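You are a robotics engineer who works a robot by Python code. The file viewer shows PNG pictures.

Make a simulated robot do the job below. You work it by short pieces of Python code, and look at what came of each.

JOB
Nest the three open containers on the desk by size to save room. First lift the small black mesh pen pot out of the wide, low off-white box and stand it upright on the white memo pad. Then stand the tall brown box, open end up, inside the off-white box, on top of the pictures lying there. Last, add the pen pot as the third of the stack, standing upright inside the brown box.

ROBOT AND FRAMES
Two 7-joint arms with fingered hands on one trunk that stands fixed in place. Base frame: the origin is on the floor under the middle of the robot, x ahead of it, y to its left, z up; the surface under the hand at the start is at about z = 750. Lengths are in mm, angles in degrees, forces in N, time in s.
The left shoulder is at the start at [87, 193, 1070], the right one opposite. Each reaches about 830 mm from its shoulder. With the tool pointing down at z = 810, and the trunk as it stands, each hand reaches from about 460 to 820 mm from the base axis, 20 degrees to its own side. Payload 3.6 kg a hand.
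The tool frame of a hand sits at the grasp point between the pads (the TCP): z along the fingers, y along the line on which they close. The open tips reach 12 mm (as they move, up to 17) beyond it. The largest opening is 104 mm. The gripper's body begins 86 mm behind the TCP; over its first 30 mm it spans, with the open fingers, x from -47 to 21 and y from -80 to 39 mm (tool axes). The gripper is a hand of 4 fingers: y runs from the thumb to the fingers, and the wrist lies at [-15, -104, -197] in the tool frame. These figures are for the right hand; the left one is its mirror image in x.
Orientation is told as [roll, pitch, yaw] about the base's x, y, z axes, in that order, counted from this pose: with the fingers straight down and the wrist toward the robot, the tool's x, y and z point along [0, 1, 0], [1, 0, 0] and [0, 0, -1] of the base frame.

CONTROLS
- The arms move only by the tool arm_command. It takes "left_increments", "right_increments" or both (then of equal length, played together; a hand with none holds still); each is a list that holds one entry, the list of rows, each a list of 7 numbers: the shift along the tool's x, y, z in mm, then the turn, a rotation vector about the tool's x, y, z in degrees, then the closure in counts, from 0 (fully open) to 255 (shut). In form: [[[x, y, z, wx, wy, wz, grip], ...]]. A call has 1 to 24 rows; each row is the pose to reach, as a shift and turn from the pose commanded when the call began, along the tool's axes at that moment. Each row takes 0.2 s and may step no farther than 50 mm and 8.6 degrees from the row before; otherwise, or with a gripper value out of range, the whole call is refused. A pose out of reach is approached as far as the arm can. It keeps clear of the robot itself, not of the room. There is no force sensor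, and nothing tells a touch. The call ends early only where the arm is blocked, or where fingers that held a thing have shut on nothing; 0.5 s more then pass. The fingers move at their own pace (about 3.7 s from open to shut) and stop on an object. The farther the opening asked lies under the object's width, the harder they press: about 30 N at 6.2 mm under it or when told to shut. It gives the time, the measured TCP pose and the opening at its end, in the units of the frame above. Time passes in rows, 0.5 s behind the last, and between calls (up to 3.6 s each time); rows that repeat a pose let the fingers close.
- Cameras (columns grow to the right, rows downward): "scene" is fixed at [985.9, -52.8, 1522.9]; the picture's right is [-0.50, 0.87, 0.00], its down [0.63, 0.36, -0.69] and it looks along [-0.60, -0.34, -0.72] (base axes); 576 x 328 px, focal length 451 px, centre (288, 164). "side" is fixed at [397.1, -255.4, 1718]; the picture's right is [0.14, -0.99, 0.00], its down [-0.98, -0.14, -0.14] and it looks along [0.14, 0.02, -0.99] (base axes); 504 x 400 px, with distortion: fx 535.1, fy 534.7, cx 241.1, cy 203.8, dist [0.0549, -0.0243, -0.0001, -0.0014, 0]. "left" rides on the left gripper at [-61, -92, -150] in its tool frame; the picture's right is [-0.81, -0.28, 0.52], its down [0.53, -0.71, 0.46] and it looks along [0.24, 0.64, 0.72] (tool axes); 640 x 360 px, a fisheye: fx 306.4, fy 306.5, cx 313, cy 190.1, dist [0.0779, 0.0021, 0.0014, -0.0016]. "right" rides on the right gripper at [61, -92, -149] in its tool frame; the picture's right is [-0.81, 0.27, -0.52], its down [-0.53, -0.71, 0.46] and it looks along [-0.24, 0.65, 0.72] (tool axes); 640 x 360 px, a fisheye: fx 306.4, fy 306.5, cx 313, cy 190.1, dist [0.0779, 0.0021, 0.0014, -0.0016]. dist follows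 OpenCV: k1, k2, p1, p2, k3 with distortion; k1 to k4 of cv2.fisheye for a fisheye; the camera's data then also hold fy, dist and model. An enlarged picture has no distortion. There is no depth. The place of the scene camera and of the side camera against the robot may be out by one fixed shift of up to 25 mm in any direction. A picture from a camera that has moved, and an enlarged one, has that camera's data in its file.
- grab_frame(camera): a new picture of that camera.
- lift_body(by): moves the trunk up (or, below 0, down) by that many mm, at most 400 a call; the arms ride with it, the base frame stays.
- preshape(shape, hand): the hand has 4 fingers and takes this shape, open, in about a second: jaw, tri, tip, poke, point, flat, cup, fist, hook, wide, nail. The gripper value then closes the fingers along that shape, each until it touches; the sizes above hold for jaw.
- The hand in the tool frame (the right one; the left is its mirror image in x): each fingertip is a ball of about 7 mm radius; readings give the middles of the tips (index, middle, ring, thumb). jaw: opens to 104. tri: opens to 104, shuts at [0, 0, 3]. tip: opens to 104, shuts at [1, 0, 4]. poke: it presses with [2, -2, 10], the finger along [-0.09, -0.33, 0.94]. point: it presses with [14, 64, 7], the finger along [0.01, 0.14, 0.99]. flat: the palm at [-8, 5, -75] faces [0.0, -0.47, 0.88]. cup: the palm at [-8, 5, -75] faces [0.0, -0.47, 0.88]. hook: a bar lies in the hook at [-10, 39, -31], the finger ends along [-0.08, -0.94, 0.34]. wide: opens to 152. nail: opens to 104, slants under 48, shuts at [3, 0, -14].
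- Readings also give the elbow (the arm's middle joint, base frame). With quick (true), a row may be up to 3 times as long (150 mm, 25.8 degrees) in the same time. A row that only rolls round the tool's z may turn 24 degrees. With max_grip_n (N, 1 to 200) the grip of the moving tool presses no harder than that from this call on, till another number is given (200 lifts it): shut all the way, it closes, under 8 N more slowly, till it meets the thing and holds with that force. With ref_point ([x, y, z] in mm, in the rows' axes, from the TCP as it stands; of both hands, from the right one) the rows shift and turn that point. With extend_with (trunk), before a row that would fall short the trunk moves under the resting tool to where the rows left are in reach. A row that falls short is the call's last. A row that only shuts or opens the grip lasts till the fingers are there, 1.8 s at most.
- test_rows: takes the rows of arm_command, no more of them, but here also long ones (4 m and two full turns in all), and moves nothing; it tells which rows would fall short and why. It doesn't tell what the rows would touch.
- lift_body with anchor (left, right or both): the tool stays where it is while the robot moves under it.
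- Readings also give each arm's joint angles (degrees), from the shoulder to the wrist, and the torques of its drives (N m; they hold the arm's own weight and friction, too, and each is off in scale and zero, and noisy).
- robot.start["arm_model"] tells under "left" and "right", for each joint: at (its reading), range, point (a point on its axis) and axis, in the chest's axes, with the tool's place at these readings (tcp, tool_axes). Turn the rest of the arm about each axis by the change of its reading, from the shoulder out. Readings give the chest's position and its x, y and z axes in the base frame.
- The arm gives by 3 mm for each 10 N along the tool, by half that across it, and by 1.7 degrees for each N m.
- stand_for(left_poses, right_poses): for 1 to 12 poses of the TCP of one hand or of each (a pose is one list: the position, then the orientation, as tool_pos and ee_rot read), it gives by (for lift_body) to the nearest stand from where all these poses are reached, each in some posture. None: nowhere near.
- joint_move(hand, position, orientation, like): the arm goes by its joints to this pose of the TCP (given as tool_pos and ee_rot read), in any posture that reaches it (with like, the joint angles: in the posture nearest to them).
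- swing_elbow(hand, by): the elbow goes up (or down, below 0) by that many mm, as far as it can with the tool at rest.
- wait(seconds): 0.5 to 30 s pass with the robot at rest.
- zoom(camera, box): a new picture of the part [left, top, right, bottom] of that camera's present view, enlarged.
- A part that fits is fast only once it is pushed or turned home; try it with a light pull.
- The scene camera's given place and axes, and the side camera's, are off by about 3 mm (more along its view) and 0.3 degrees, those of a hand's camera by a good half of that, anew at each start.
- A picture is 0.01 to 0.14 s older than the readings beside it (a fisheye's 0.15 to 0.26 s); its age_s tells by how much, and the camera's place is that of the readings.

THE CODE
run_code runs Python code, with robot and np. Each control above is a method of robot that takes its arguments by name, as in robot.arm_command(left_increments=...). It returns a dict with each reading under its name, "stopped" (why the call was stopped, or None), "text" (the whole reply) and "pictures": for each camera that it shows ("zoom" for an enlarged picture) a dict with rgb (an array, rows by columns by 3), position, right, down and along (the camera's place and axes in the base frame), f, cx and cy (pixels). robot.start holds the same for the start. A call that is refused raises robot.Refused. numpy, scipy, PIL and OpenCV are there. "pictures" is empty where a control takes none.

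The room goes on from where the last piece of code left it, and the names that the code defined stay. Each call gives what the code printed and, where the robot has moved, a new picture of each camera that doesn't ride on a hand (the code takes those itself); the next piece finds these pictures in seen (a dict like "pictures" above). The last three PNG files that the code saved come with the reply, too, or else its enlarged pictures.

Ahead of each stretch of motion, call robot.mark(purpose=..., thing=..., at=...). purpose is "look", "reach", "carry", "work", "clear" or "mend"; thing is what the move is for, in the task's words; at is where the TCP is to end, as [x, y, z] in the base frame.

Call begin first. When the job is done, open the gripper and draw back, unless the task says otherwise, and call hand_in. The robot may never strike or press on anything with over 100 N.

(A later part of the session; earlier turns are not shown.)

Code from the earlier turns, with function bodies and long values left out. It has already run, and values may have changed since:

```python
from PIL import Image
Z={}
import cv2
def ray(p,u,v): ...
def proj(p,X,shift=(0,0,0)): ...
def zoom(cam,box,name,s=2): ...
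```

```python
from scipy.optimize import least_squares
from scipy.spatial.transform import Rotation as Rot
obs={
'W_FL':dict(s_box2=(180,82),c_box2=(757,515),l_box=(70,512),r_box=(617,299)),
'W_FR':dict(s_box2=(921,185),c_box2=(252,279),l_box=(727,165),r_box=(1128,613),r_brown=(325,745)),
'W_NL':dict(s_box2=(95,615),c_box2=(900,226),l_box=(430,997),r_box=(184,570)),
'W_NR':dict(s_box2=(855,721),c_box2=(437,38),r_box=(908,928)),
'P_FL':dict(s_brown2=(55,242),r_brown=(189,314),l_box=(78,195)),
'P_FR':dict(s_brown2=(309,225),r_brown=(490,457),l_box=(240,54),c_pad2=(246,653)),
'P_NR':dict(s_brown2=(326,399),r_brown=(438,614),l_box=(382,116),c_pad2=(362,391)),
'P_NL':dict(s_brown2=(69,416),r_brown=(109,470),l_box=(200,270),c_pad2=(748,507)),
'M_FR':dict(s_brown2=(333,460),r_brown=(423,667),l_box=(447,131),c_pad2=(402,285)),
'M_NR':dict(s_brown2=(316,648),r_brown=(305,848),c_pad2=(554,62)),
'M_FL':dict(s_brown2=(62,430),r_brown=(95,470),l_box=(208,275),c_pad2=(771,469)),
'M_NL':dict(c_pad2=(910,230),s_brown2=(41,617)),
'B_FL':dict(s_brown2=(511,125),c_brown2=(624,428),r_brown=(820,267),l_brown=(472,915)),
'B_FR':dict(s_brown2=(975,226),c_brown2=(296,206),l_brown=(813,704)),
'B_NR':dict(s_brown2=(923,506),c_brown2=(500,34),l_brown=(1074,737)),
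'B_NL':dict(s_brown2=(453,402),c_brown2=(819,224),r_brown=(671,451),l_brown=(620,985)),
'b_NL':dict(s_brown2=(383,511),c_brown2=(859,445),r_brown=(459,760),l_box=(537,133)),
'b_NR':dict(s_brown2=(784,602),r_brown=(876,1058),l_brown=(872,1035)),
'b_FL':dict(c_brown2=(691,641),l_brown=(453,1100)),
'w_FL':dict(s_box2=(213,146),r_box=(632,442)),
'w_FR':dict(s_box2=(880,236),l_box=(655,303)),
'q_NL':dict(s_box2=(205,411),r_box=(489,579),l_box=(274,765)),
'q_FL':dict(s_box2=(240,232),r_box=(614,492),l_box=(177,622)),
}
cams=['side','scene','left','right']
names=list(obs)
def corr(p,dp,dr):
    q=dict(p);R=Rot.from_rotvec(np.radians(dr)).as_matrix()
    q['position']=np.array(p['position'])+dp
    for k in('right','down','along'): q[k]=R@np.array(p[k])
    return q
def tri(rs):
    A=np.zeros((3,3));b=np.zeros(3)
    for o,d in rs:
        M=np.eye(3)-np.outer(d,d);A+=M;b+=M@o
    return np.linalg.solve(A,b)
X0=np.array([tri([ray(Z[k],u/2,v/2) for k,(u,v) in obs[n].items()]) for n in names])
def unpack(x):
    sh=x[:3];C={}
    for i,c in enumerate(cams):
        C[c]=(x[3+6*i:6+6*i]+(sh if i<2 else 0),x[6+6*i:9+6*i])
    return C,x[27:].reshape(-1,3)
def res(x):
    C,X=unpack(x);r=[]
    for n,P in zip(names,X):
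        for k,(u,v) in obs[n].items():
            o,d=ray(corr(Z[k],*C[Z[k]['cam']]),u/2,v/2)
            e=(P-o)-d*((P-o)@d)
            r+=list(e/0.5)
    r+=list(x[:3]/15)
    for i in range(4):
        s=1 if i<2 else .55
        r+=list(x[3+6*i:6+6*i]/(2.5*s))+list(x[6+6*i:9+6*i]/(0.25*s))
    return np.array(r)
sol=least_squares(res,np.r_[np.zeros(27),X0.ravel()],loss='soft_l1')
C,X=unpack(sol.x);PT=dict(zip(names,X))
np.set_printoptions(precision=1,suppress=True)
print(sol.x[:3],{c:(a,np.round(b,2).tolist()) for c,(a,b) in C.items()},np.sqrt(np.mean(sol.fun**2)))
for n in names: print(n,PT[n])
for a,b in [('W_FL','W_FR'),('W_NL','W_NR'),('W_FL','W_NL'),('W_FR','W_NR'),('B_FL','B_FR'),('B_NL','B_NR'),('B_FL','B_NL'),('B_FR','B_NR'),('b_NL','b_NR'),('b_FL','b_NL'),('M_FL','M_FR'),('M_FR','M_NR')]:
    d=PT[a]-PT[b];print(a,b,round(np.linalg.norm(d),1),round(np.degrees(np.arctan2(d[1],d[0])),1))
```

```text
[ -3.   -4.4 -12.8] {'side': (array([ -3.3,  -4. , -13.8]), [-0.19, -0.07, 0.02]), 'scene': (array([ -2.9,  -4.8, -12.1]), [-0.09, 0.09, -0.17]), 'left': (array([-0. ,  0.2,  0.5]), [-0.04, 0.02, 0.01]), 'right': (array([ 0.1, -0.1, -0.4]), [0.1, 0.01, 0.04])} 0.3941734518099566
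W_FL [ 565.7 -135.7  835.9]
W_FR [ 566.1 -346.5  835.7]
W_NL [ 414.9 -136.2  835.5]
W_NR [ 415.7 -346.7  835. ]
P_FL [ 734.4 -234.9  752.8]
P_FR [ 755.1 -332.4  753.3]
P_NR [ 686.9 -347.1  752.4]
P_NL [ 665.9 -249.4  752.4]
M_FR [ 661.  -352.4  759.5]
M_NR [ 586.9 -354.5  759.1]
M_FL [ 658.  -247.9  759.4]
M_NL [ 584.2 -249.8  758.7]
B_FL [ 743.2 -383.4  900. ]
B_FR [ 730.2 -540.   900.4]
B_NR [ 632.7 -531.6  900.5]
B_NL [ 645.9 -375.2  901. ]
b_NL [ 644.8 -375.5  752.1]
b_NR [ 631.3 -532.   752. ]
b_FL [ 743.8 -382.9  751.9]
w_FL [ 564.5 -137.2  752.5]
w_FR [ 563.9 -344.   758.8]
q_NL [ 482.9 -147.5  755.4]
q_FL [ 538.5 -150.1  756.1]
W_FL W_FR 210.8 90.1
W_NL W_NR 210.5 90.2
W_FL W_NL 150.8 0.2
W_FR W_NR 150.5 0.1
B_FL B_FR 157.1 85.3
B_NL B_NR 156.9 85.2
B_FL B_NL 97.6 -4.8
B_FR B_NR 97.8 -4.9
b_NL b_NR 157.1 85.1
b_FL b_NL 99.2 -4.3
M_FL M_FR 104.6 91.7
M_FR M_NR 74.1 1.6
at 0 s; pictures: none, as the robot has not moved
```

```python
def cc(k):
    p=Z[k] if isinstance(k,str) else k
    return corr(p,*C[p['cam']])
def fit_ring(pts,x0,r=2.0,getcam=None):
    getcam=getcam or cc
    th=np.linspace(0,2*np.pi,1440)
    rays=[ray(getcam(k),u/2,v/2) for k,l in pts.items() for u,v in l]
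    def f(x):
        P=np.stack([x[0]+x[3]*np.cos(th),x[1]+x[3]*np.sin(th),x[2]+0*th],1)
        return [np.min(np.linalg.norm(np.cross(P-o,d),axis=1))-r for o,d in rays]
    s=least_squares(f,x0);return s.x,s.fun
print(fit_ring(dict(s_box2=[(370,395),(520,246),(668,395),(520,544)],c_box2=[(474,225),(685,230),(578,143),(580,314)],r_box=[(603,575),(899,585),(745,472),(755,690)],l_box=[(408,515),(858,565),(590,385),(675,688)]),[490,-243,842,37]))
print(fit_ring(dict(s_box2=[(520,564)],c_box2=[(468,360),(667,365)],r_box=[(616,695),(875,695),(745,793)],l_box=[(378,600),(590,754)]),[490,-243,758,35]))
def onz(k,u,v,z,s=2):
    o,d=ray(cc(k),u/s,v/s);return o+d*(z-o[2])/d[2]
for c in('side','scene'):
    Z[c+'0']=dict(robot.start['pictures'][c],cam=c)
Z['left0']['cam']='left';Z['right0']['cam']='right'
def T(**kw): return tri([ray(cc(k),*uv) for k,uv in kw.items()])
print('printer corner top',T(r_box=(615/2,40/2),c_box2=(820/2,525/2)),'bottom',onz('side0',174,150,752,1))
print('mug top',T(side0=(470,252),scene0=(176,140)))
print('stamp top',T(s_brown2=(904/2,100/2),c_brown2=(199/2,513/2)))
print('wall',onz('l_brown',530,706,752),onz('l_brown',1270,762,752))
zoom('side',[0,0,200,260],'s_l');zoom('scene',[215,0,315,90],'c_rh');zoom('scene',[420,60,560,250],'c_lh')
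```

```text
(array([ 490.1, -243.3,  850.5,   39.2]), array([-0.5,  0. , -0.4, -0.4, -0.1, -0.1,  0.8,  0.1, -0.4,  0. ,  0.4,
        0.9,  0.3, -0.5, -0.1,  0.3]))
(array([ 490.4, -242.4,  760.5,   40.1]), array([-0.8, -1.1,  0.4, -0.3,  1.1,  0.5, -0.2,  0.5]))
printer corner top [ 604.  -108.7  908.3] bottom [ 607.3 -109.5  752. ]
mug top [ 488.1 -617.7  846.1]
stamp top [ 811.6 -540.3  812.3]
wall [1093.7 -731.4  752. ] [ 656.7 -734.6  752. ]
s_l (396, 504, 3) {'position': array([ 397.1, -255.4, 1718. ]), 'right': array([ 0.1, -1. ,  0. ]), 'down': array([-1. , -0.1, -0.1]), 'along': array([ 0.1,  0. , -1. ]), 'f': 818.8, 'cx': 401.8, 'cy': 309.5, 'age_s': 0.041, 'cam': 'side'}
c_rh (328, 576, 3) {'position': array([ 985.9,  -52.8, 1522.9]), 'right': array([-0.5,  0.9,  0. ]), 'down': array([ 0.6,  0.4, -0.7]), 'along': array([-0.6, -0.3, -0.7]), 'f': 1642.1, 'cx': 371.8, 'cy': 597.7, 'age_s': 0.024, 'cam': 'scene'}
c_lh (328, 576, 3) {'position': array([ 985.9,  -52.8, 1522.9]), 'right': array([-0.5,  0.9,  0. ]), 'down': array([ 0.6,  0.4, -0.7]), 'along': array([-0.6, -0.3, -0.7]), 'f': 777.9, 'cx': 78.8, 'cy': 179.5, 'age_s': 0.024, 'cam': 'scene'}
at 0 s; pictures: s_l.png, c_rh.png, c_lh.png
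```

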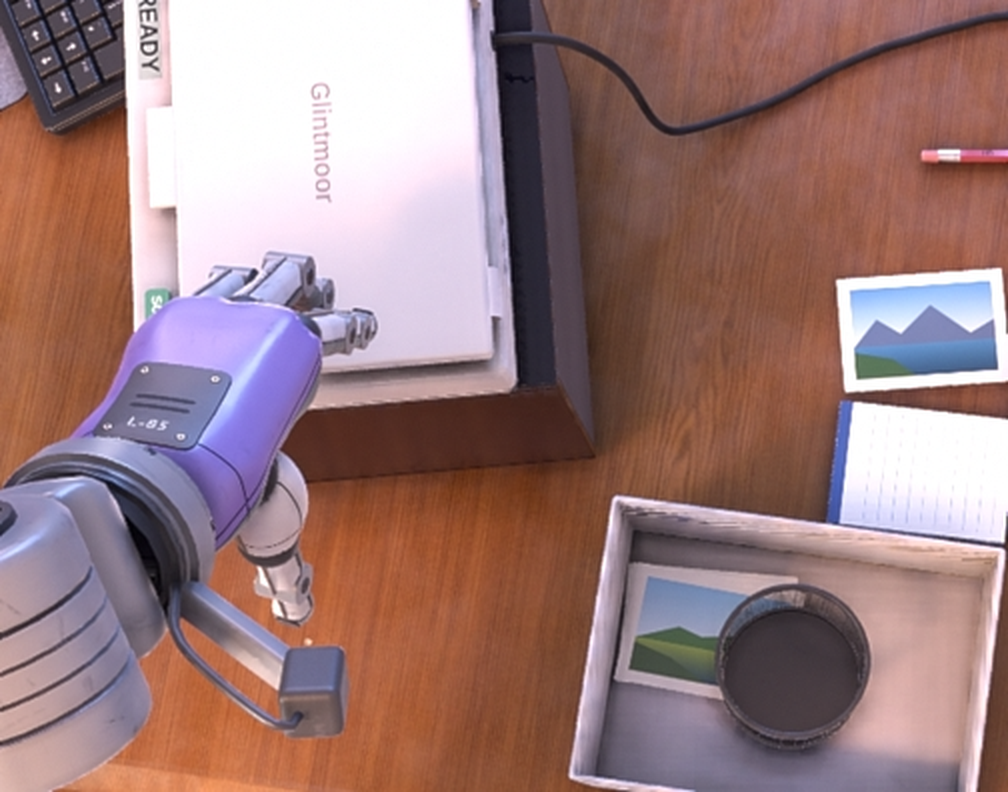

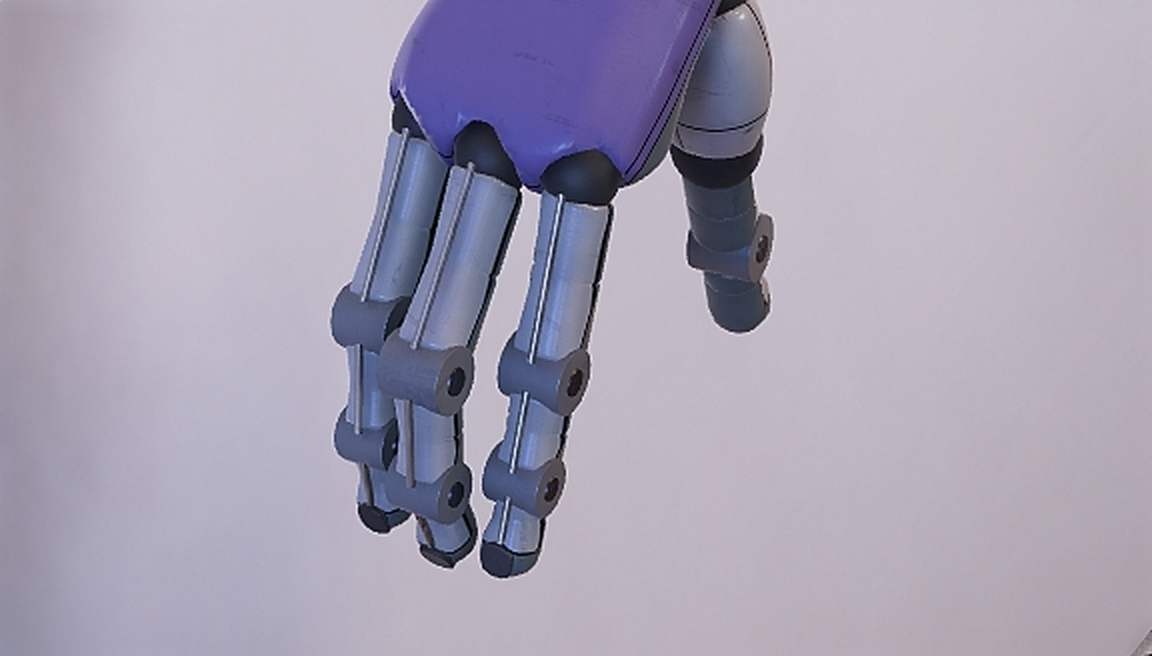

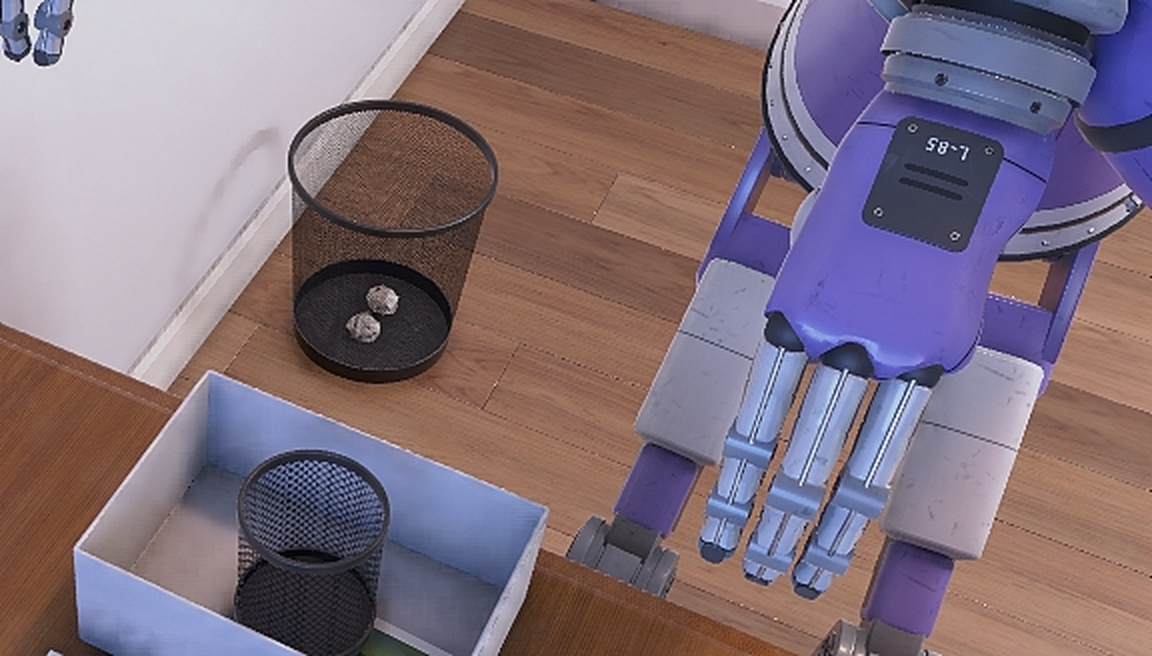

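```python
zoom('side',[350,220,480,370],'s_rh');zoom('right',[240,130,480,360],'r_hand')
print(proj(Z['right0'],[[522,-43,1053],[580,-43,1100],[460,-43,1100]]),proj(Z['left0'],[[396,-426,1064],[450,-426,1100]]))
zoom('right',[0,0,120,100],'r_lh')
```

```text
s_rh (396, 504, 3) {'position': array([ 397.1, -255.4, 1718. ]), 'right': array([ 0.1, -1. ,  0. ]), 'down': array([-1. , -0.1, -0.1]), 'along': array([ 0.1,  0. , -1. ]), 'f': 1419.4, 'cx': -192.8, 'cy': -42.8, 'age_s': 0.041, 'cam': 'side'}
r_hand (640, 640, 3) {'position': array([ 305.3, -364.1, 1214.8]), 'right': array([ 0.3, -0.8,  0.5]), 'down': array([-0.7, -0.5, -0.5]), 'along': array([ 0.6, -0.2, -0.7]), 'f': 704.3, 'cx': 184.8, 'cy': 163.9, 'age_s': 0.219, 'cam': 'right'}
[[  26.3  -63.3]
 [  75.4 -115.3]
 [ -31.2  -93.9]] [[857.8  56.8]
 [815.1 -36.3]]
r_lh (640, 640, 3) {'position': array([ 305.3, -364.1, 1214.8]), 'right': array([ 0.3, -0.8,  0.5]), 'down': array([-0.7, -0.5, -0.5]), 'along': array([ 0.6, -0.2, -0.7]), 'f': 692.0, 'cx': 1137.9, 'cy': 781.6, 'age_s': 0.219, 'cam': 'right'}
at 0 s; pictures: s_rh.png, r_hand.png, r_lh.png
```

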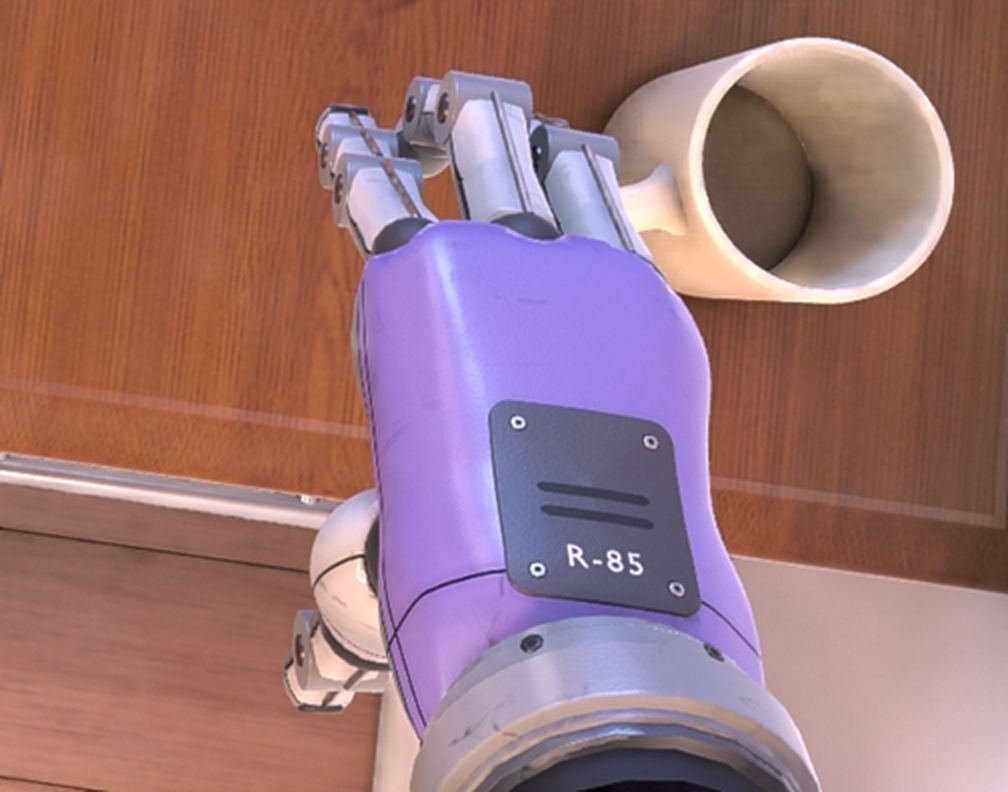

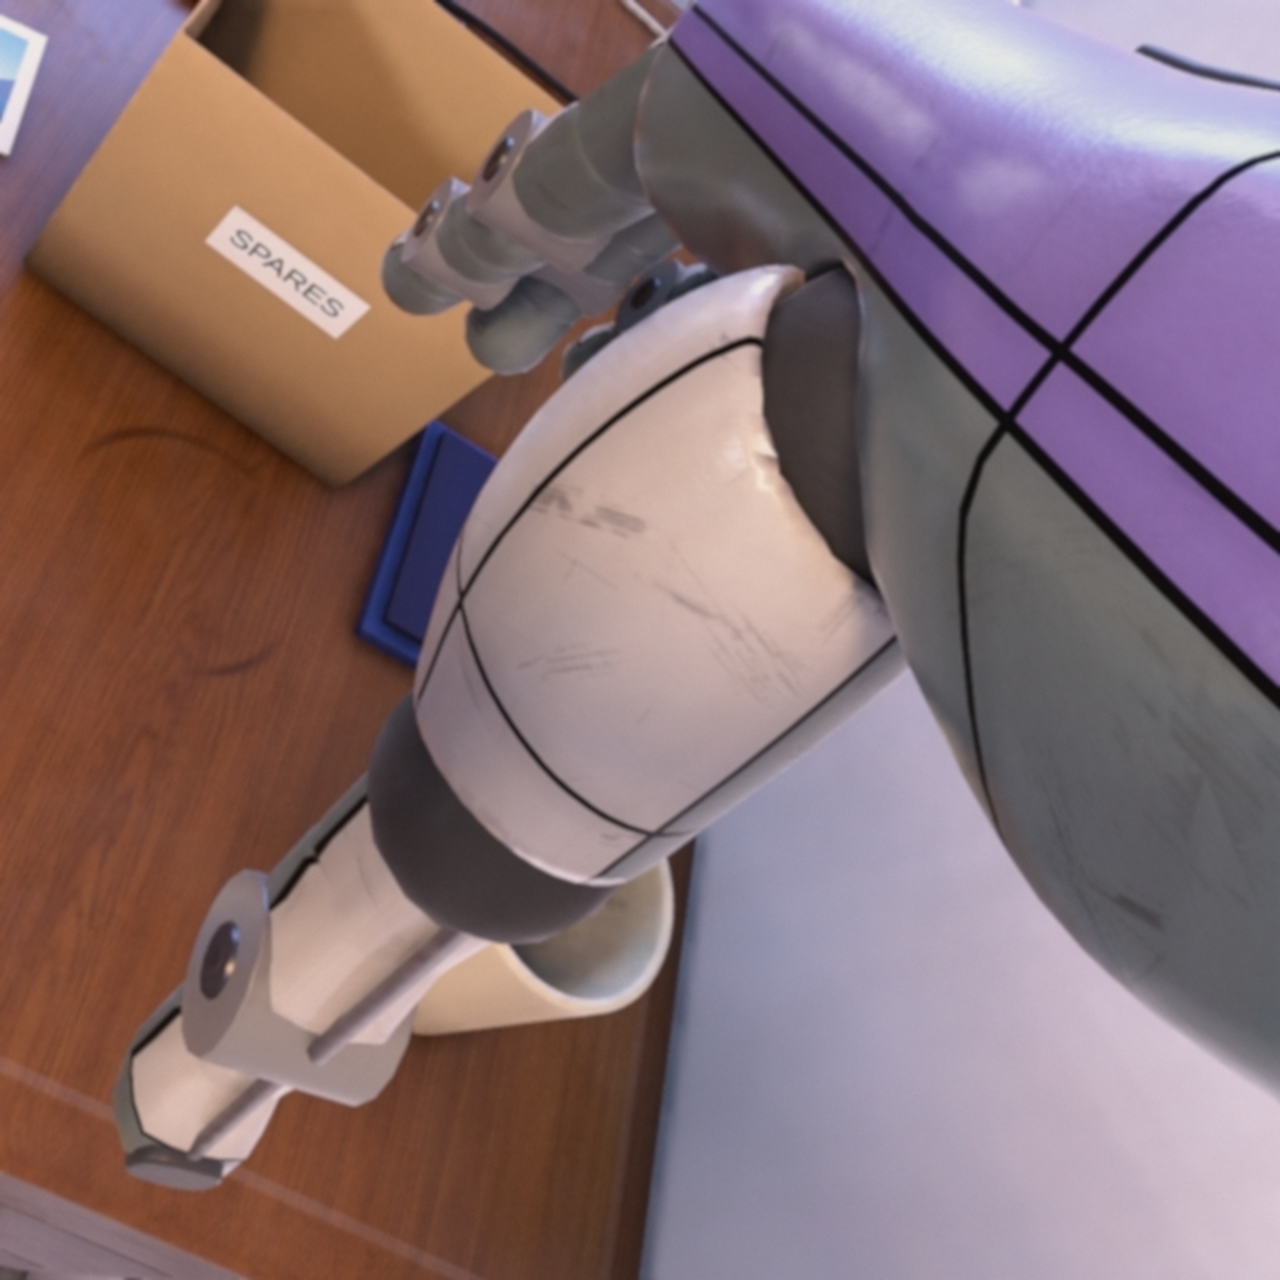

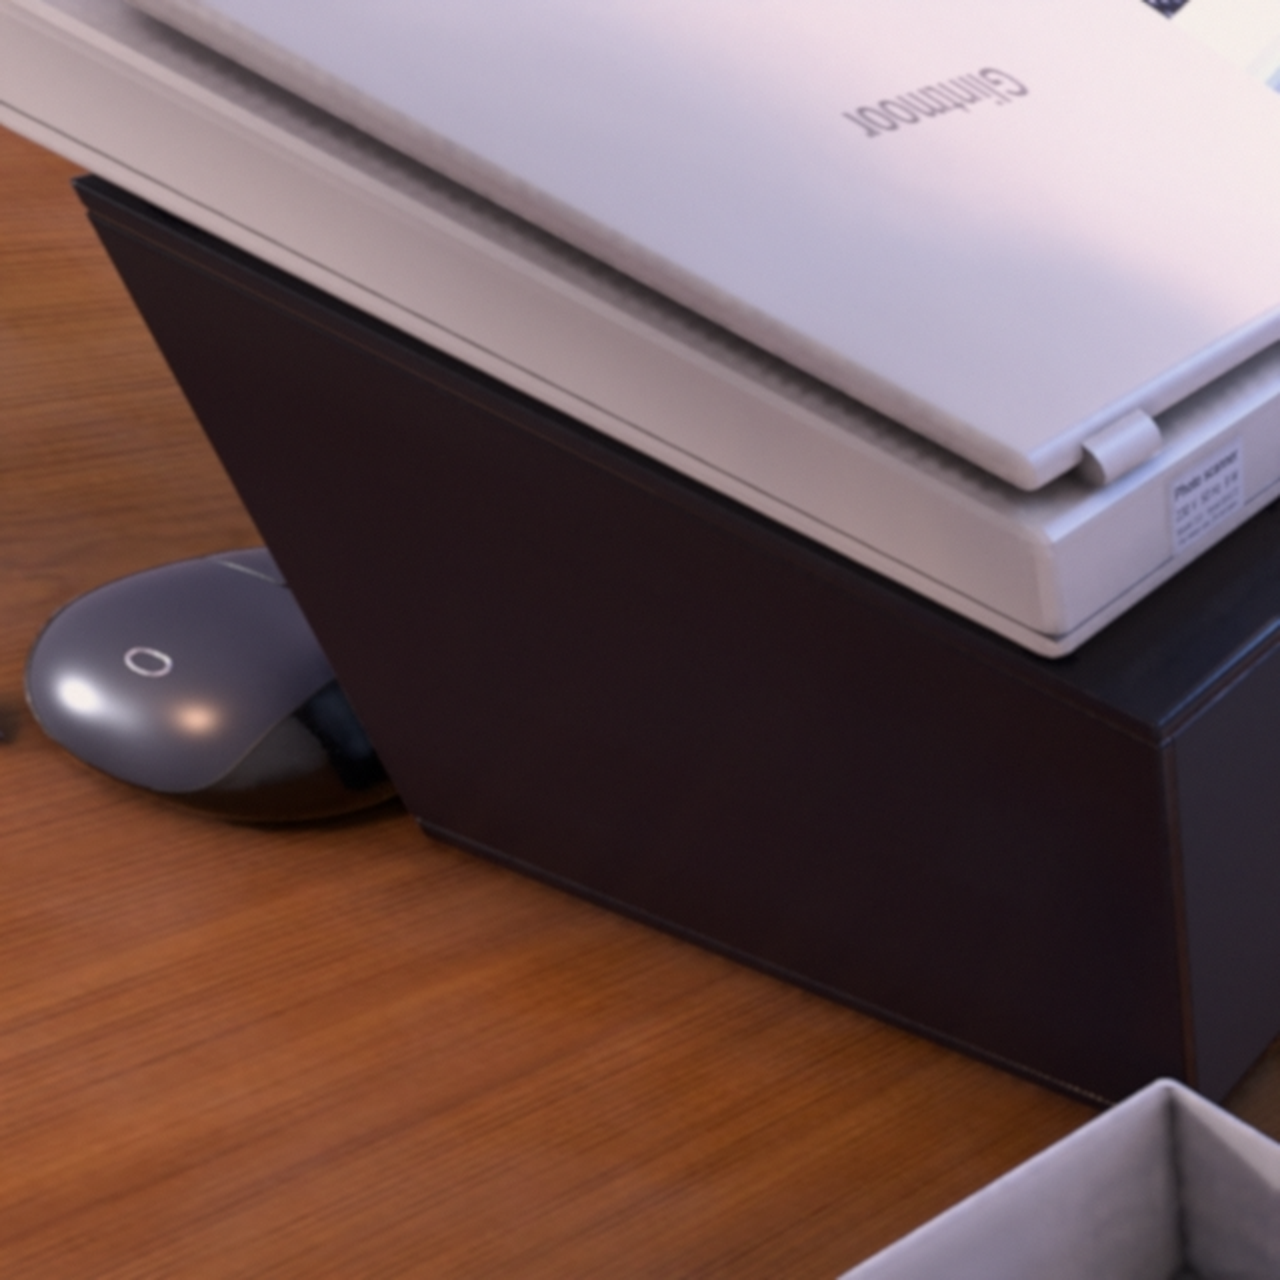

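```python
R0=np.array([[0,1,0],[1,0,0],[0,0,-1.]]).T
def Rof(rpy): return Rot.from_euler('xyz',rpy,degrees=True).as_matrix()@R0
S=robot.start
def tool(P,s=None):
    s=s or S
    return Rof(s['right_ee_rot']).T@(P-np.array(s['right_tool_pos']))
def T2(**kw): return tri([ray(cc(k),uv[0]/2,uv[1]/2) for k,uv in kw.items()])
for n,kw in dict(iPIP=dict(s_rh=(339,190),c_rh=(577,380),r_hand=(497,158)),iDIP=dict(s_rh=(324,162),c_rh=(553,488),r_hand=(428,217)),
  mPIP=dict(s_rh=(443,107),c_rh=(456,381)),mDIP=dict(s_rh=(411,108),c_rh=(456,495)),rPIP_out=dict(s_rh=(617,158),c_rh=(345,312)),
  tIP=dict(s_rh=(299,653),c_rh=(762,245),r_hand=(220,960)),iMCP=dict(s_rh=(408,250),c_rh=(580,185)),mMCP=dict(s_rh=(525,245),c_rh=(485,155)),rMCP=dict(s_rh=(625,280),c_rh=(425,120))).items():
    print(n,tool(T2(**kw)))
print('scanner lid corner',T2(r_lh=(1030,460),s_l=(492,358),c_box2=(922,466)))
def rowsfor(way,p0,R0_,g0,step=40,ang=7.5):
    """way: list of (pos,rpy,grip[,step])"""
    rows=[];p=np.array(p0,float);R=R0_;g=g0
    for w in way:
        q=np.array(w[0],float);Q=Rof(w[1]);st=w[3] if len(w)>3 else step
        rv=Rot.from_matrix(R.T@Q).as_rotvec()
        n=int(max(1,np.ceil(np.linalg.norm(q-p)/st-1e-6),np.ceil(np.degrees(np.linalg.norm(rv))/ang-1e-6)))
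        for i in range(1,n+1):
            t=i/n;pi=p+(q-p)*t;Ri=R@Rot.from_rotvec(rv*t).as_matrix()
            rows.append([float(a) for a in np.r_[R0_.T@(pi-p0),np.degrees(Rot.from_matrix(R0_.T@Ri).as_rotvec())]]+[int(round(g+(w[2]-g)*t))])
        p,R,g=q,Q,w[2]
    return rows
cmd=dict(p=np.array(S['right_tool_pos']),R=Rof(S['right_ee_rot']),g=0)
def test(way):
    r=robot.test_rows(right_increments=[rowsfor(way,cmd['p'],cmd['R'],cmd['g'],step=1000,ang=100)]);print(r['text'])
test([([490,-243,920],[0,0,90],0),([490,-243,835],[0,0,90],0),([490,-243,945],[0,0,90],0),([623,-301,945],[0,0,60],0),([623,-301,838],[0,0,60],0),([623,-301,950],[0,0,60],0),([688,-452,950],[0,0,-5],0),([688,-452,870],[0,0,-5],0),([688,-452,1000],[0,0,-5],0),([495,-230,1000],[0,0,0],0),([495,-230,875],[0,0,0],0),([495,-230,950],[0,0,0],0),([623,-301,950],[0,0,90],0),([623,-301,840],[0,0,90],0),([623,-301,1010],[0,0,90],0),([495,-230,1010],[0,0,90],0),([495,-230,840],[0,0,90],0)])
test([([490,-243,920],[0,0,0],0),([490,-243,835],[0,0,0],0),([490,-243,945],[0,0,0],0),([623,-301,945],[0,0,0],0),([623,-301,838],[0,0,0],0)])
```

```text
iPIP [ 15.9  45.2 -38.4]
iDIP [ 13.7  53.5 -14.4]
mPIP [ -3.2  65.2 -43.2]
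mDIP [ -4.3  67.2 -14. ]
rPIP_out [-38.2  58.9 -47. ]
tIP [  9.2 -52.  -21.3]
iMCP [ 10.7  32.3 -78.8]
mMCP [-11.1  36.4 -81.9]
rMCP [-30.3  32.1 -83.3]
scanner lid corner [601.3 -85.1 959.9]
every row is in reach
right fingertips at the last pose, as now bent (base frame): [[490.0, -172.0, 838.0], [507.0, -171.0, 837.0], [524.0, -171.0, 841.0], [496.0, -289.0, 839.0]]
every row is in reach
right fingertips at the last pose, as now bent (base frame): [[682.0, -295.0, 836.0], [683.0, -312.0, 835.0], [683.0, -329.0, 839.0], [565.0, -301.0, 837.0]]
at 0 s; pictures: scene, side
```

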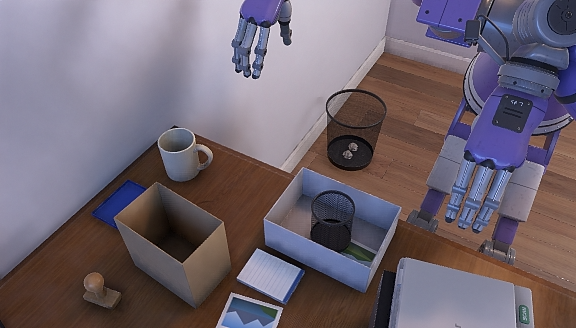

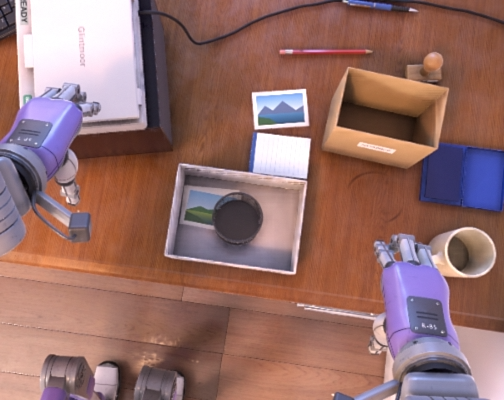

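```python
def show(r):
    print({k:r[k] for k in r if k.startswith('right') or k in('stopped','time','left_tool_pos','chest position')})
def go(way,**kw):
    global S
    rows=rowsfor(way,cmd['p'],cmd['R'],cmd['g'])
    r=robot.arm_command(right_increments=[rows],**kw);S=r
    cmd.update(p=np.array(way[-1][0],float),R=Rof(way[-1][1]),g=way[-1][2])
    print(len(rows),'rows');show(r)
    if r['stopped']: print(r['text'])
    return r
robot.mark(purpose='reach',thing='small black mesh pen pot',at=[490,-243,836])
r=robot.preshape(shape='tri',hand='right');show(r)
go([([455,-320,975],[0,0,35],0),([484,-256,915],[0,0,55],0),([490,-243,885],[0,0,55],0,20)])
zoom('right',[180,110,460,360],'a1');zoom('scene',[255,110,410,270],'a2');zoom('side',[150,120,330,290],'a3')
```

```text
{'stopped': None, 'time': 0.9, 'left_tool_pos': [522.8, -43.4, 1053.0], 'right_tool_pos': [396.0, -425.9, 1064.2], 'right_ee_rot': [0.0, 0.0, -0.1], 'right_finger_gap': 101.9, 'right_shape': 'tri', 'right_fingertips': [[7.5, 58.4, 3.2], [-9.3, 59.1, 3.7], [-25.2, -6.7, -50.7], [0.4, -58.7, 2.4]], 'right_joint angles': [71.7, 124.7, -22.9, 114.3, 117.1, -58.6, 9.3], 'right_joint torques': [2.44, 9.59, 5.41, -4.17, -0.08, 0.71, 0.07], 'right_elbow': [5.8, -455.7, 1217.2], 'chest position': [70.0, -0.5, 1081.8]}
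10 rows
{'stopped': None, 'time': 3.3, 'left_tool_pos': [523.2, -43.1, 1052.8], 'right_tool_pos': [490.9, -240.5, 887.0], 'right_ee_rot': [-0.1, 0.1, 55.2], 'right_finger_gap': 101.9, 'right_shape': 'tri', 'right_fingertips': [[8.5, 57.8, 2.6], [-9.3, 59.1, 3.7], [-24.7, -7.2, -54.8], [0.4, -60.0, 2.1]], 'right_joint angles': [-3.0, 117.6, 26.2, 112.3, 127.0, -36.1, -34.6], 'right_joint torques': [11.15, 7.03, 5.52, -2.3, 0.15, 0.68, 0.13], 'right_elbow': [203.9, -460.4, 1176.6], "right joints allow a turn about the tool's z of": [20.0, -160.0], 'chest position': [69.4, 0.2, 1080.9]}
a1 (640, 640, 3) {'position': array([ 388.3, -280.1, 1033.2]), 'right': array([ 0.8, -0.2,  0.5]), 'down': array([ 0. , -0.9, -0.5]), 'along': array([ 0.6,  0.4, -0.7]), 'f': 606.7, 'cx': 301.8, 'cy': 210.4, 'age_s': 0.2, 'cam': 'right'}
a2 (328, 576, 3) {'position': array([ 985.9,  -52.8, 1522.9]), 'right': array([-0.5,  0.9,  0. ]), 'down': array([ 0.6,  0.4, -0.7]), 'along': array([-0.6, -0.3, -0.7]), 'f': 923.7, 'cx': 196.8, 'cy': 110.7, 'age_s': 0.038, 'cam': 'scene'}
a3 (396, 504, 3) {'position': array([ 397.1, -255.4, 1718. ]), 'right': array([ 0.1, -1. ,  0. ]), 'down': array([-1. , -0.1, -0.1]), 'along': array([ 0.1,  0. , -1. ]), 'f': 1245.8, 'cx': 254.3, 'cy': 195.0, 'age_s': 0.023, 'cam': 'side'}
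at 3 s; pictures: scene, side, a1.png, a2.png, a3.png
```

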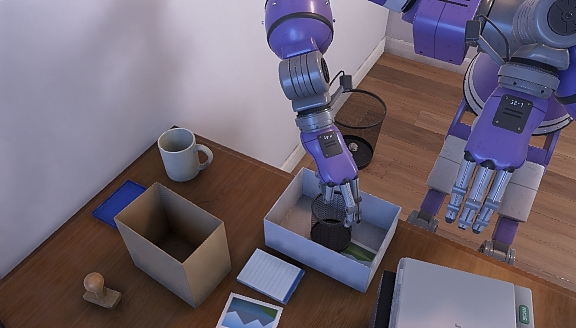

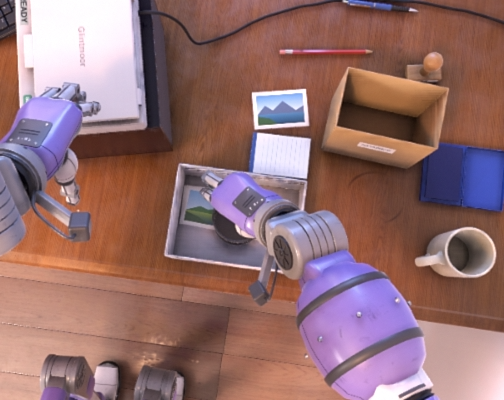

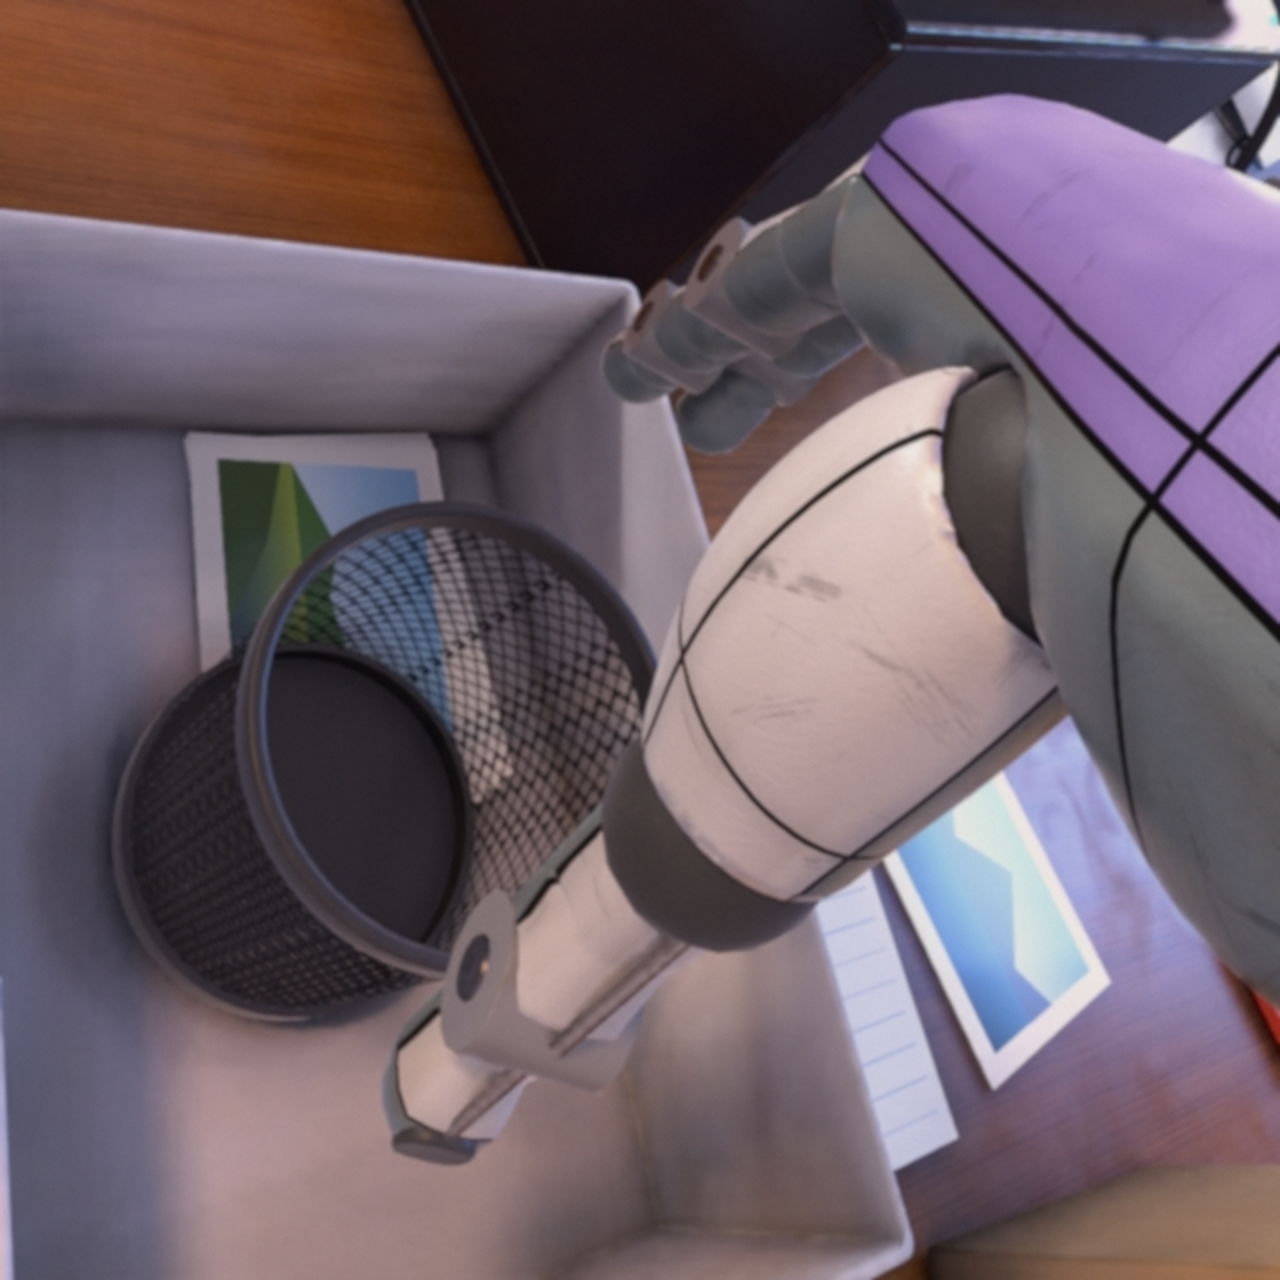

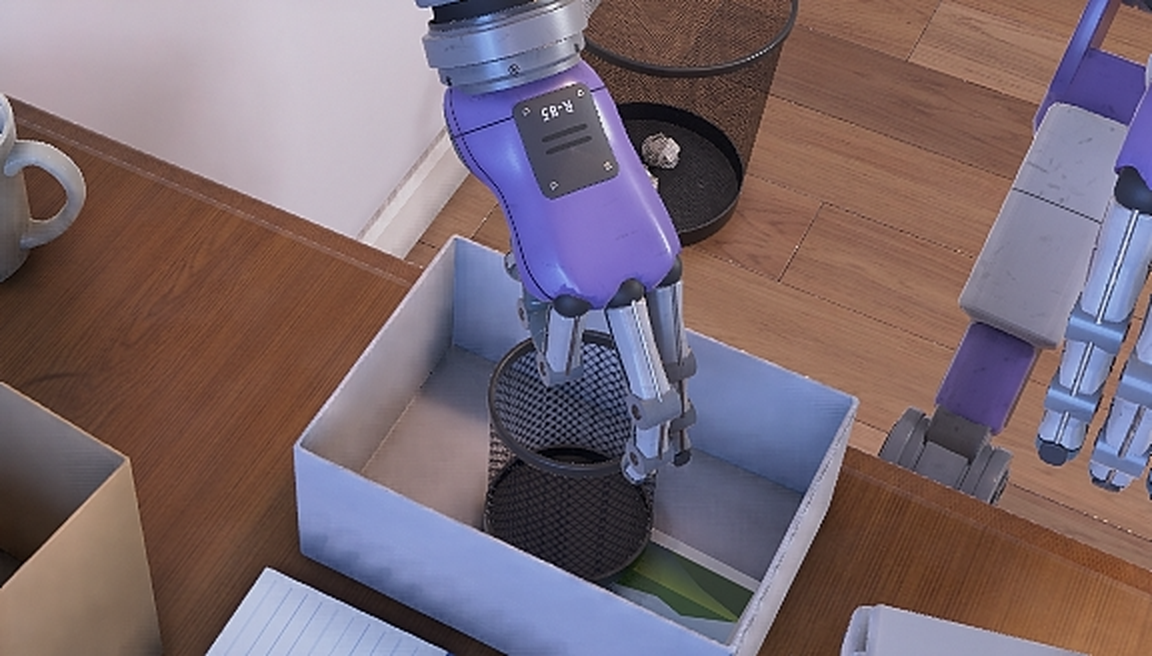

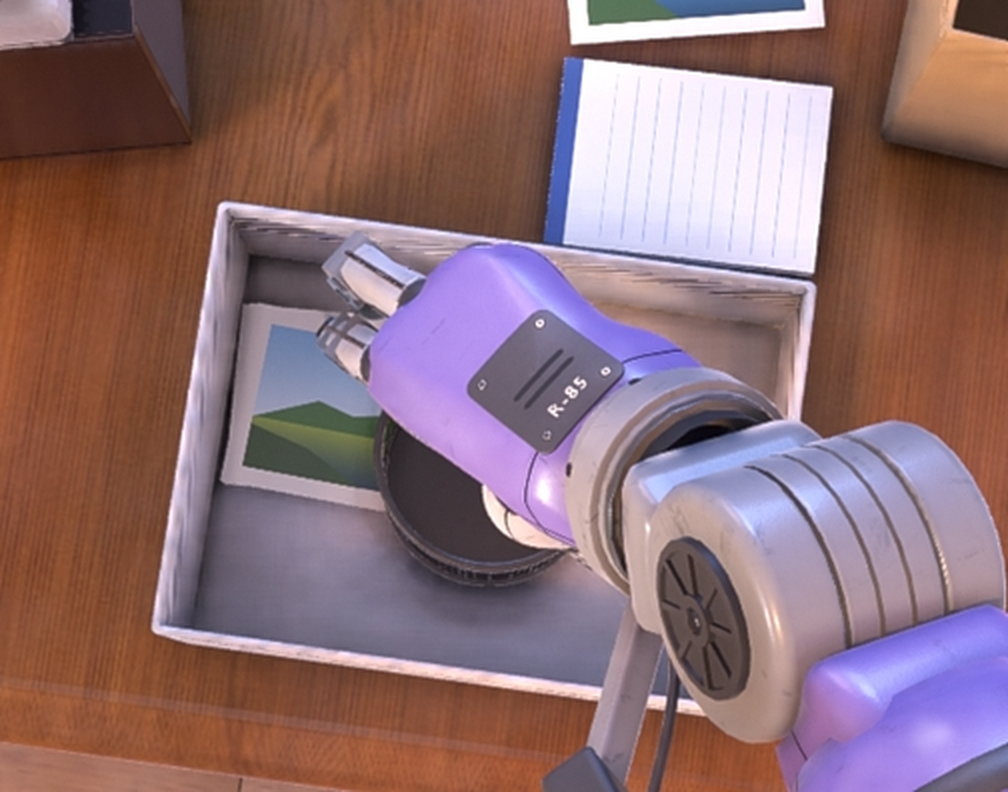

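```python
def ring(c,R,n=60,ax=None):
    th=np.linspace(0,2*np.pi,n);return np.stack([c[0]+R*np.cos(th),c[1]+R*np.sin(th),c[2]+0*th],1)
def overlay(k,polys,name=None):
    p=cc(k);h,w=p['rgb'].shape[:2]
    im=np.array(Image.fromarray(p['rgb']).resize((2*w,2*h),Image.LANCZOS))
    for P in polys:
        uv=proj(p,P)*2
        cv2.polylines(im,[np.round(uv).astype(np.int32)],True,(0,255,0),1,cv2.LINE_AA)
    Image.fromarray(im).save((name or k)+'_o.png')
print(fit_ring(dict(a1=[(234,730),(445,501),(655,657),(300,903),(420,977),(290,578),(570,550)],c_box2=[(474,225),(685,230),(578,143),(580,314)],s_box2=[(370,395),(520,246),(668,395),(520,544)]),[490,-243,850,39]))
overlay('a1',[ring([490.1,-243.3,850.5],39.2),ring([490.1,-243.3,758],39.2),[PT[k] for k in('W_FL','W_FR','W_NR','W_NL')]])
```

```text
(array([ 489.6, -243.1,  850.3,   39.4]), array([ 0.7,  1.6, -1.1, -0.9, -1.2,  0.7,  0. ,  0.1, -0.8,  0.5,  0.1,
       -1. ,  0.3, -0.3, -1.1]))
at 3 s; pictures: a1_o.png
```

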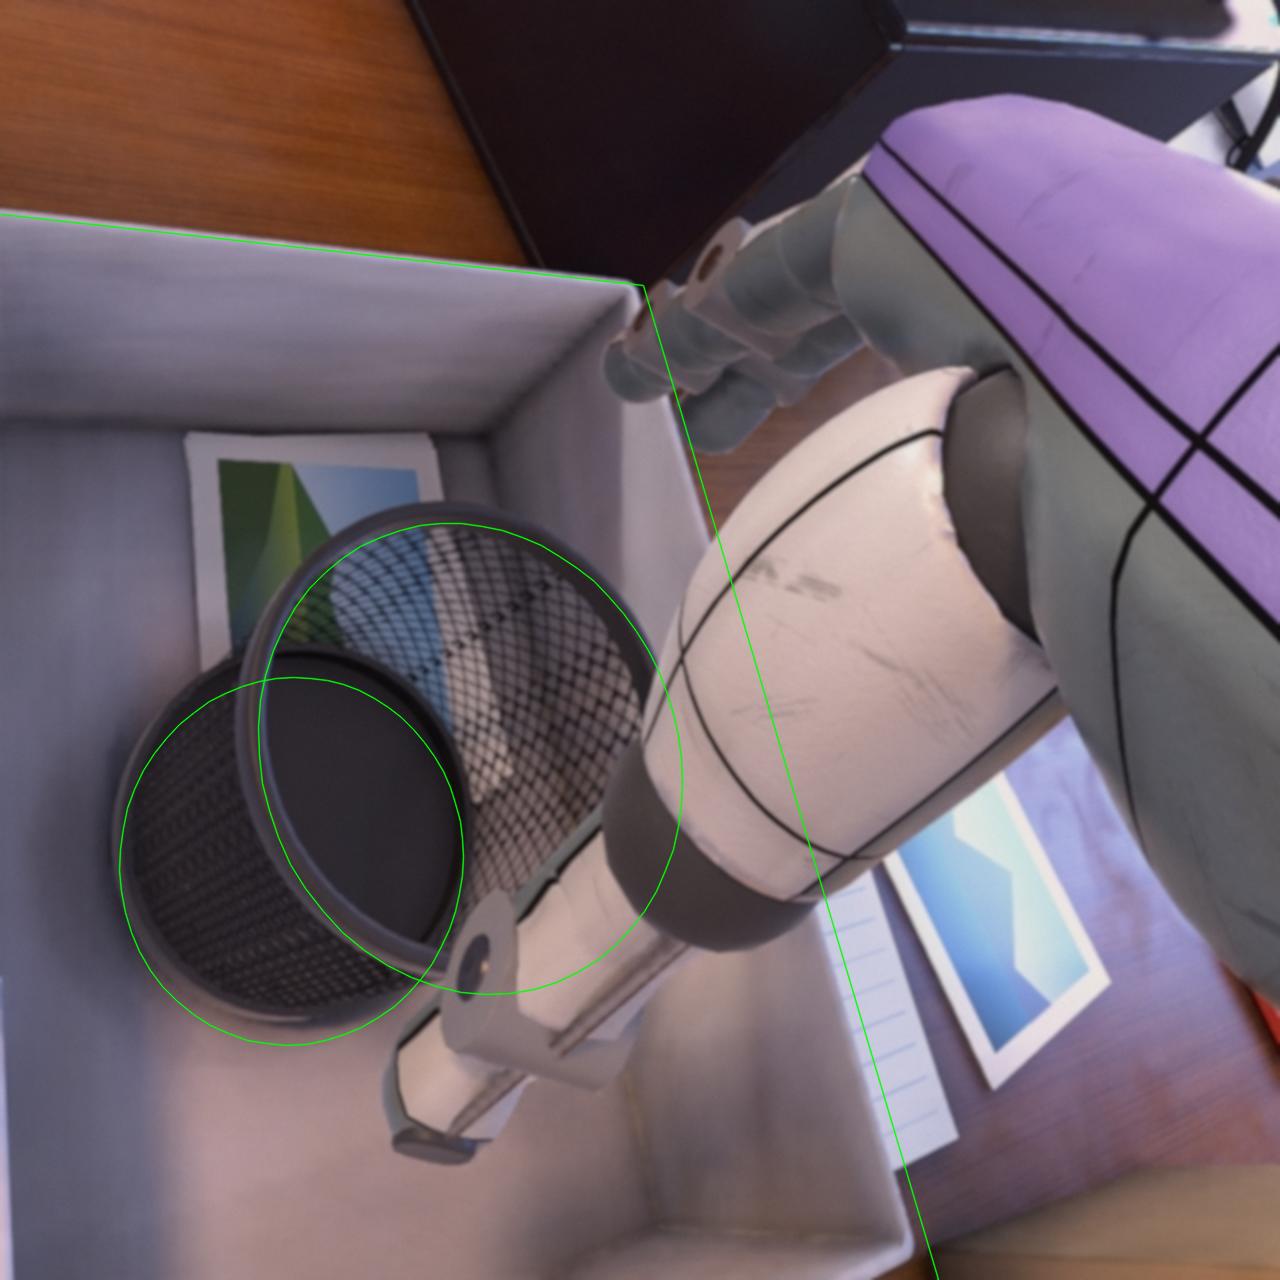

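```python
def pnp(k,pts):
    p=cc(k)
    def f(x):
        q=corr(p,x[:3],x[3:]);r=[]
        for n,(u,v) in pts.items():
            o,d=ray(q,u/2,v/2);P=PT[n];r+=list(((P-o)-d*((P-o)@d))/0.5)
        return np.r_[r,x[:3]/2,x[3:]/0.3]
    s=least_squares(f,np.zeros(6));print('pnp',s.x[:3],np.round(s.x[3:],2).tolist(),np.abs(s.fun).max())
    return corr(p,s.x[:3],s.x[3:])
q=pnp('a1',dict(W_FL=(632,287),W_FR=(908,1255),P_NR=(993,1090),P_FR=(1110,982),M_FR=(958,1138),q_NL=(218,460),q_FL=(416,470)))
g=lambda k:q if k=='a1' else cc(k)
print(fit_ring(dict(a1=[(234,730),(445,501),(655,657),(300,903),(420,977),(290,578),(570,550)],c_box2=[(474,225),(685,230),(578,143),(580,314)],s_box2=[(370,395),(520,246),(668,395),(520,544)]),[490,-243,850,39],getcam=g))
print(fit_ring(dict(a1=[(110,840),(290,1024),(160,968),(160,712)],s_box2=[(520,564)],c_box2=[(468,360),(667,365)],r_box=[(616,695),(875,695),(745,793)],l_box=[(378,600),(590,754)]),[490,-243,758,35],getcam=g))
r=robot.grab_frame(camera='right');print(r['text'],r.keys())
```

```text
pnp [-1.5 -1.5  6.2] [-0.44, -0.02, -0.11] 3.095948999010876
(array([ 490.1, -243.1,  851.1,   39.3]), array([ 0.8,  0.8,  0.1,  0.5, -0.3, -0.1,  0.1,  0. , -0.5,  0.3,  0.4,
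       -0.8, -0.1, -0.3, -0.5]))
(array([ 490.7, -241.9,  760.5,   39.8]), array([-0. , -1.2, -0.8, -0.3, -0.2, -0.5,  0.4, -0.2,  1.6,  1.2, -0.6,
        0.8]))
taken dict_keys(['stopped', 'text', 'taken', 'pictures'])
at 3 s; pictures: none, as the robot has not moved
```

```python
go([([489.5,-244,860],[0,0,55],0,25),([489.5,-244,841],[0,0,55],0,10),([489.5,-244,841],[0,0,55],255)],max_grip_n=10)
zoom('right',[180,110,460,360],'a1');zoom('scene',[290,160,380,260],'a2');zoom('left',[480,130,640,320],'a3')
```

```text
5 rows
{'stopped': None, 'time': 6.4, 'left_tool_pos': [522.9, -43.4, 1052.9], 'right_tool_pos': [487.9, -245.0, 840.3], 'right_ee_rot': [-0.1, 0.0, 55.1], 'right_finger_gap': 74.1, 'right_shape': 'tri', 'right_fingertips': [[8.6, 44.3, 4.3], [-8.7, 44.5, 3.6], [-25.2, -7.2, -60.1], [0.1, -42.5, 3.5]], 'right_joint angles': [-9.5, 116.9, 25.6, 112.2, 124.6, -30.5, -36.7], 'right_joint torques': [11.16, 7.38, 6.31, -2.07, 0.25, 0.61, 0.06], 'right_elbow': [209.9, -464.5, 1159.9], "right joints allow a turn about the tool's z of": [20.0, -160.0], 'chest position': [69.1, 0.0, 1080.9]}
a1 (640, 640, 3) {'position': array([ 385.7, -283.9,  990.1]), 'right': array([ 0.8, -0.2,  0.5]), 'down': array([ 0. , -0.9, -0.5]), 'along': array([ 0.6,  0.4, -0.7]), 'f': 606.7, 'cx': 301.8, 'cy': 210.4, 'age_s': 0.207, 'cam': 'right'}
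a2 (328, 576, 3) {'position': array([ 985.9,  -52.8, 1522.9]), 'right': array([-0.5,  0.9,  0. ]), 'down': array([ 0.6,  0.4, -0.7]), 'along': array([-0.6, -0.3, -0.7]), 'f': 1477.9, 'cx': 133.8, 'cy': 13.1, 'age_s': 0.045, 'cam': 'scene'}
a3 (640, 640, 3) {'position': array([ 428.9, -106.1, 1201.9]), 'right': array([-0.3, -0.8, -0.5]), 'down': array([-0.7,  0.5, -0.5]), 'along': array([ 0.6,  0.2, -0.7]), 'f': 612.2, 'cx': -362.8, 'cy': 207.7, 'age_s': 0.2, 'cam': 'left'}
at 6 s; pictures: scene, side, a1.png, a2.png, a3.png
```

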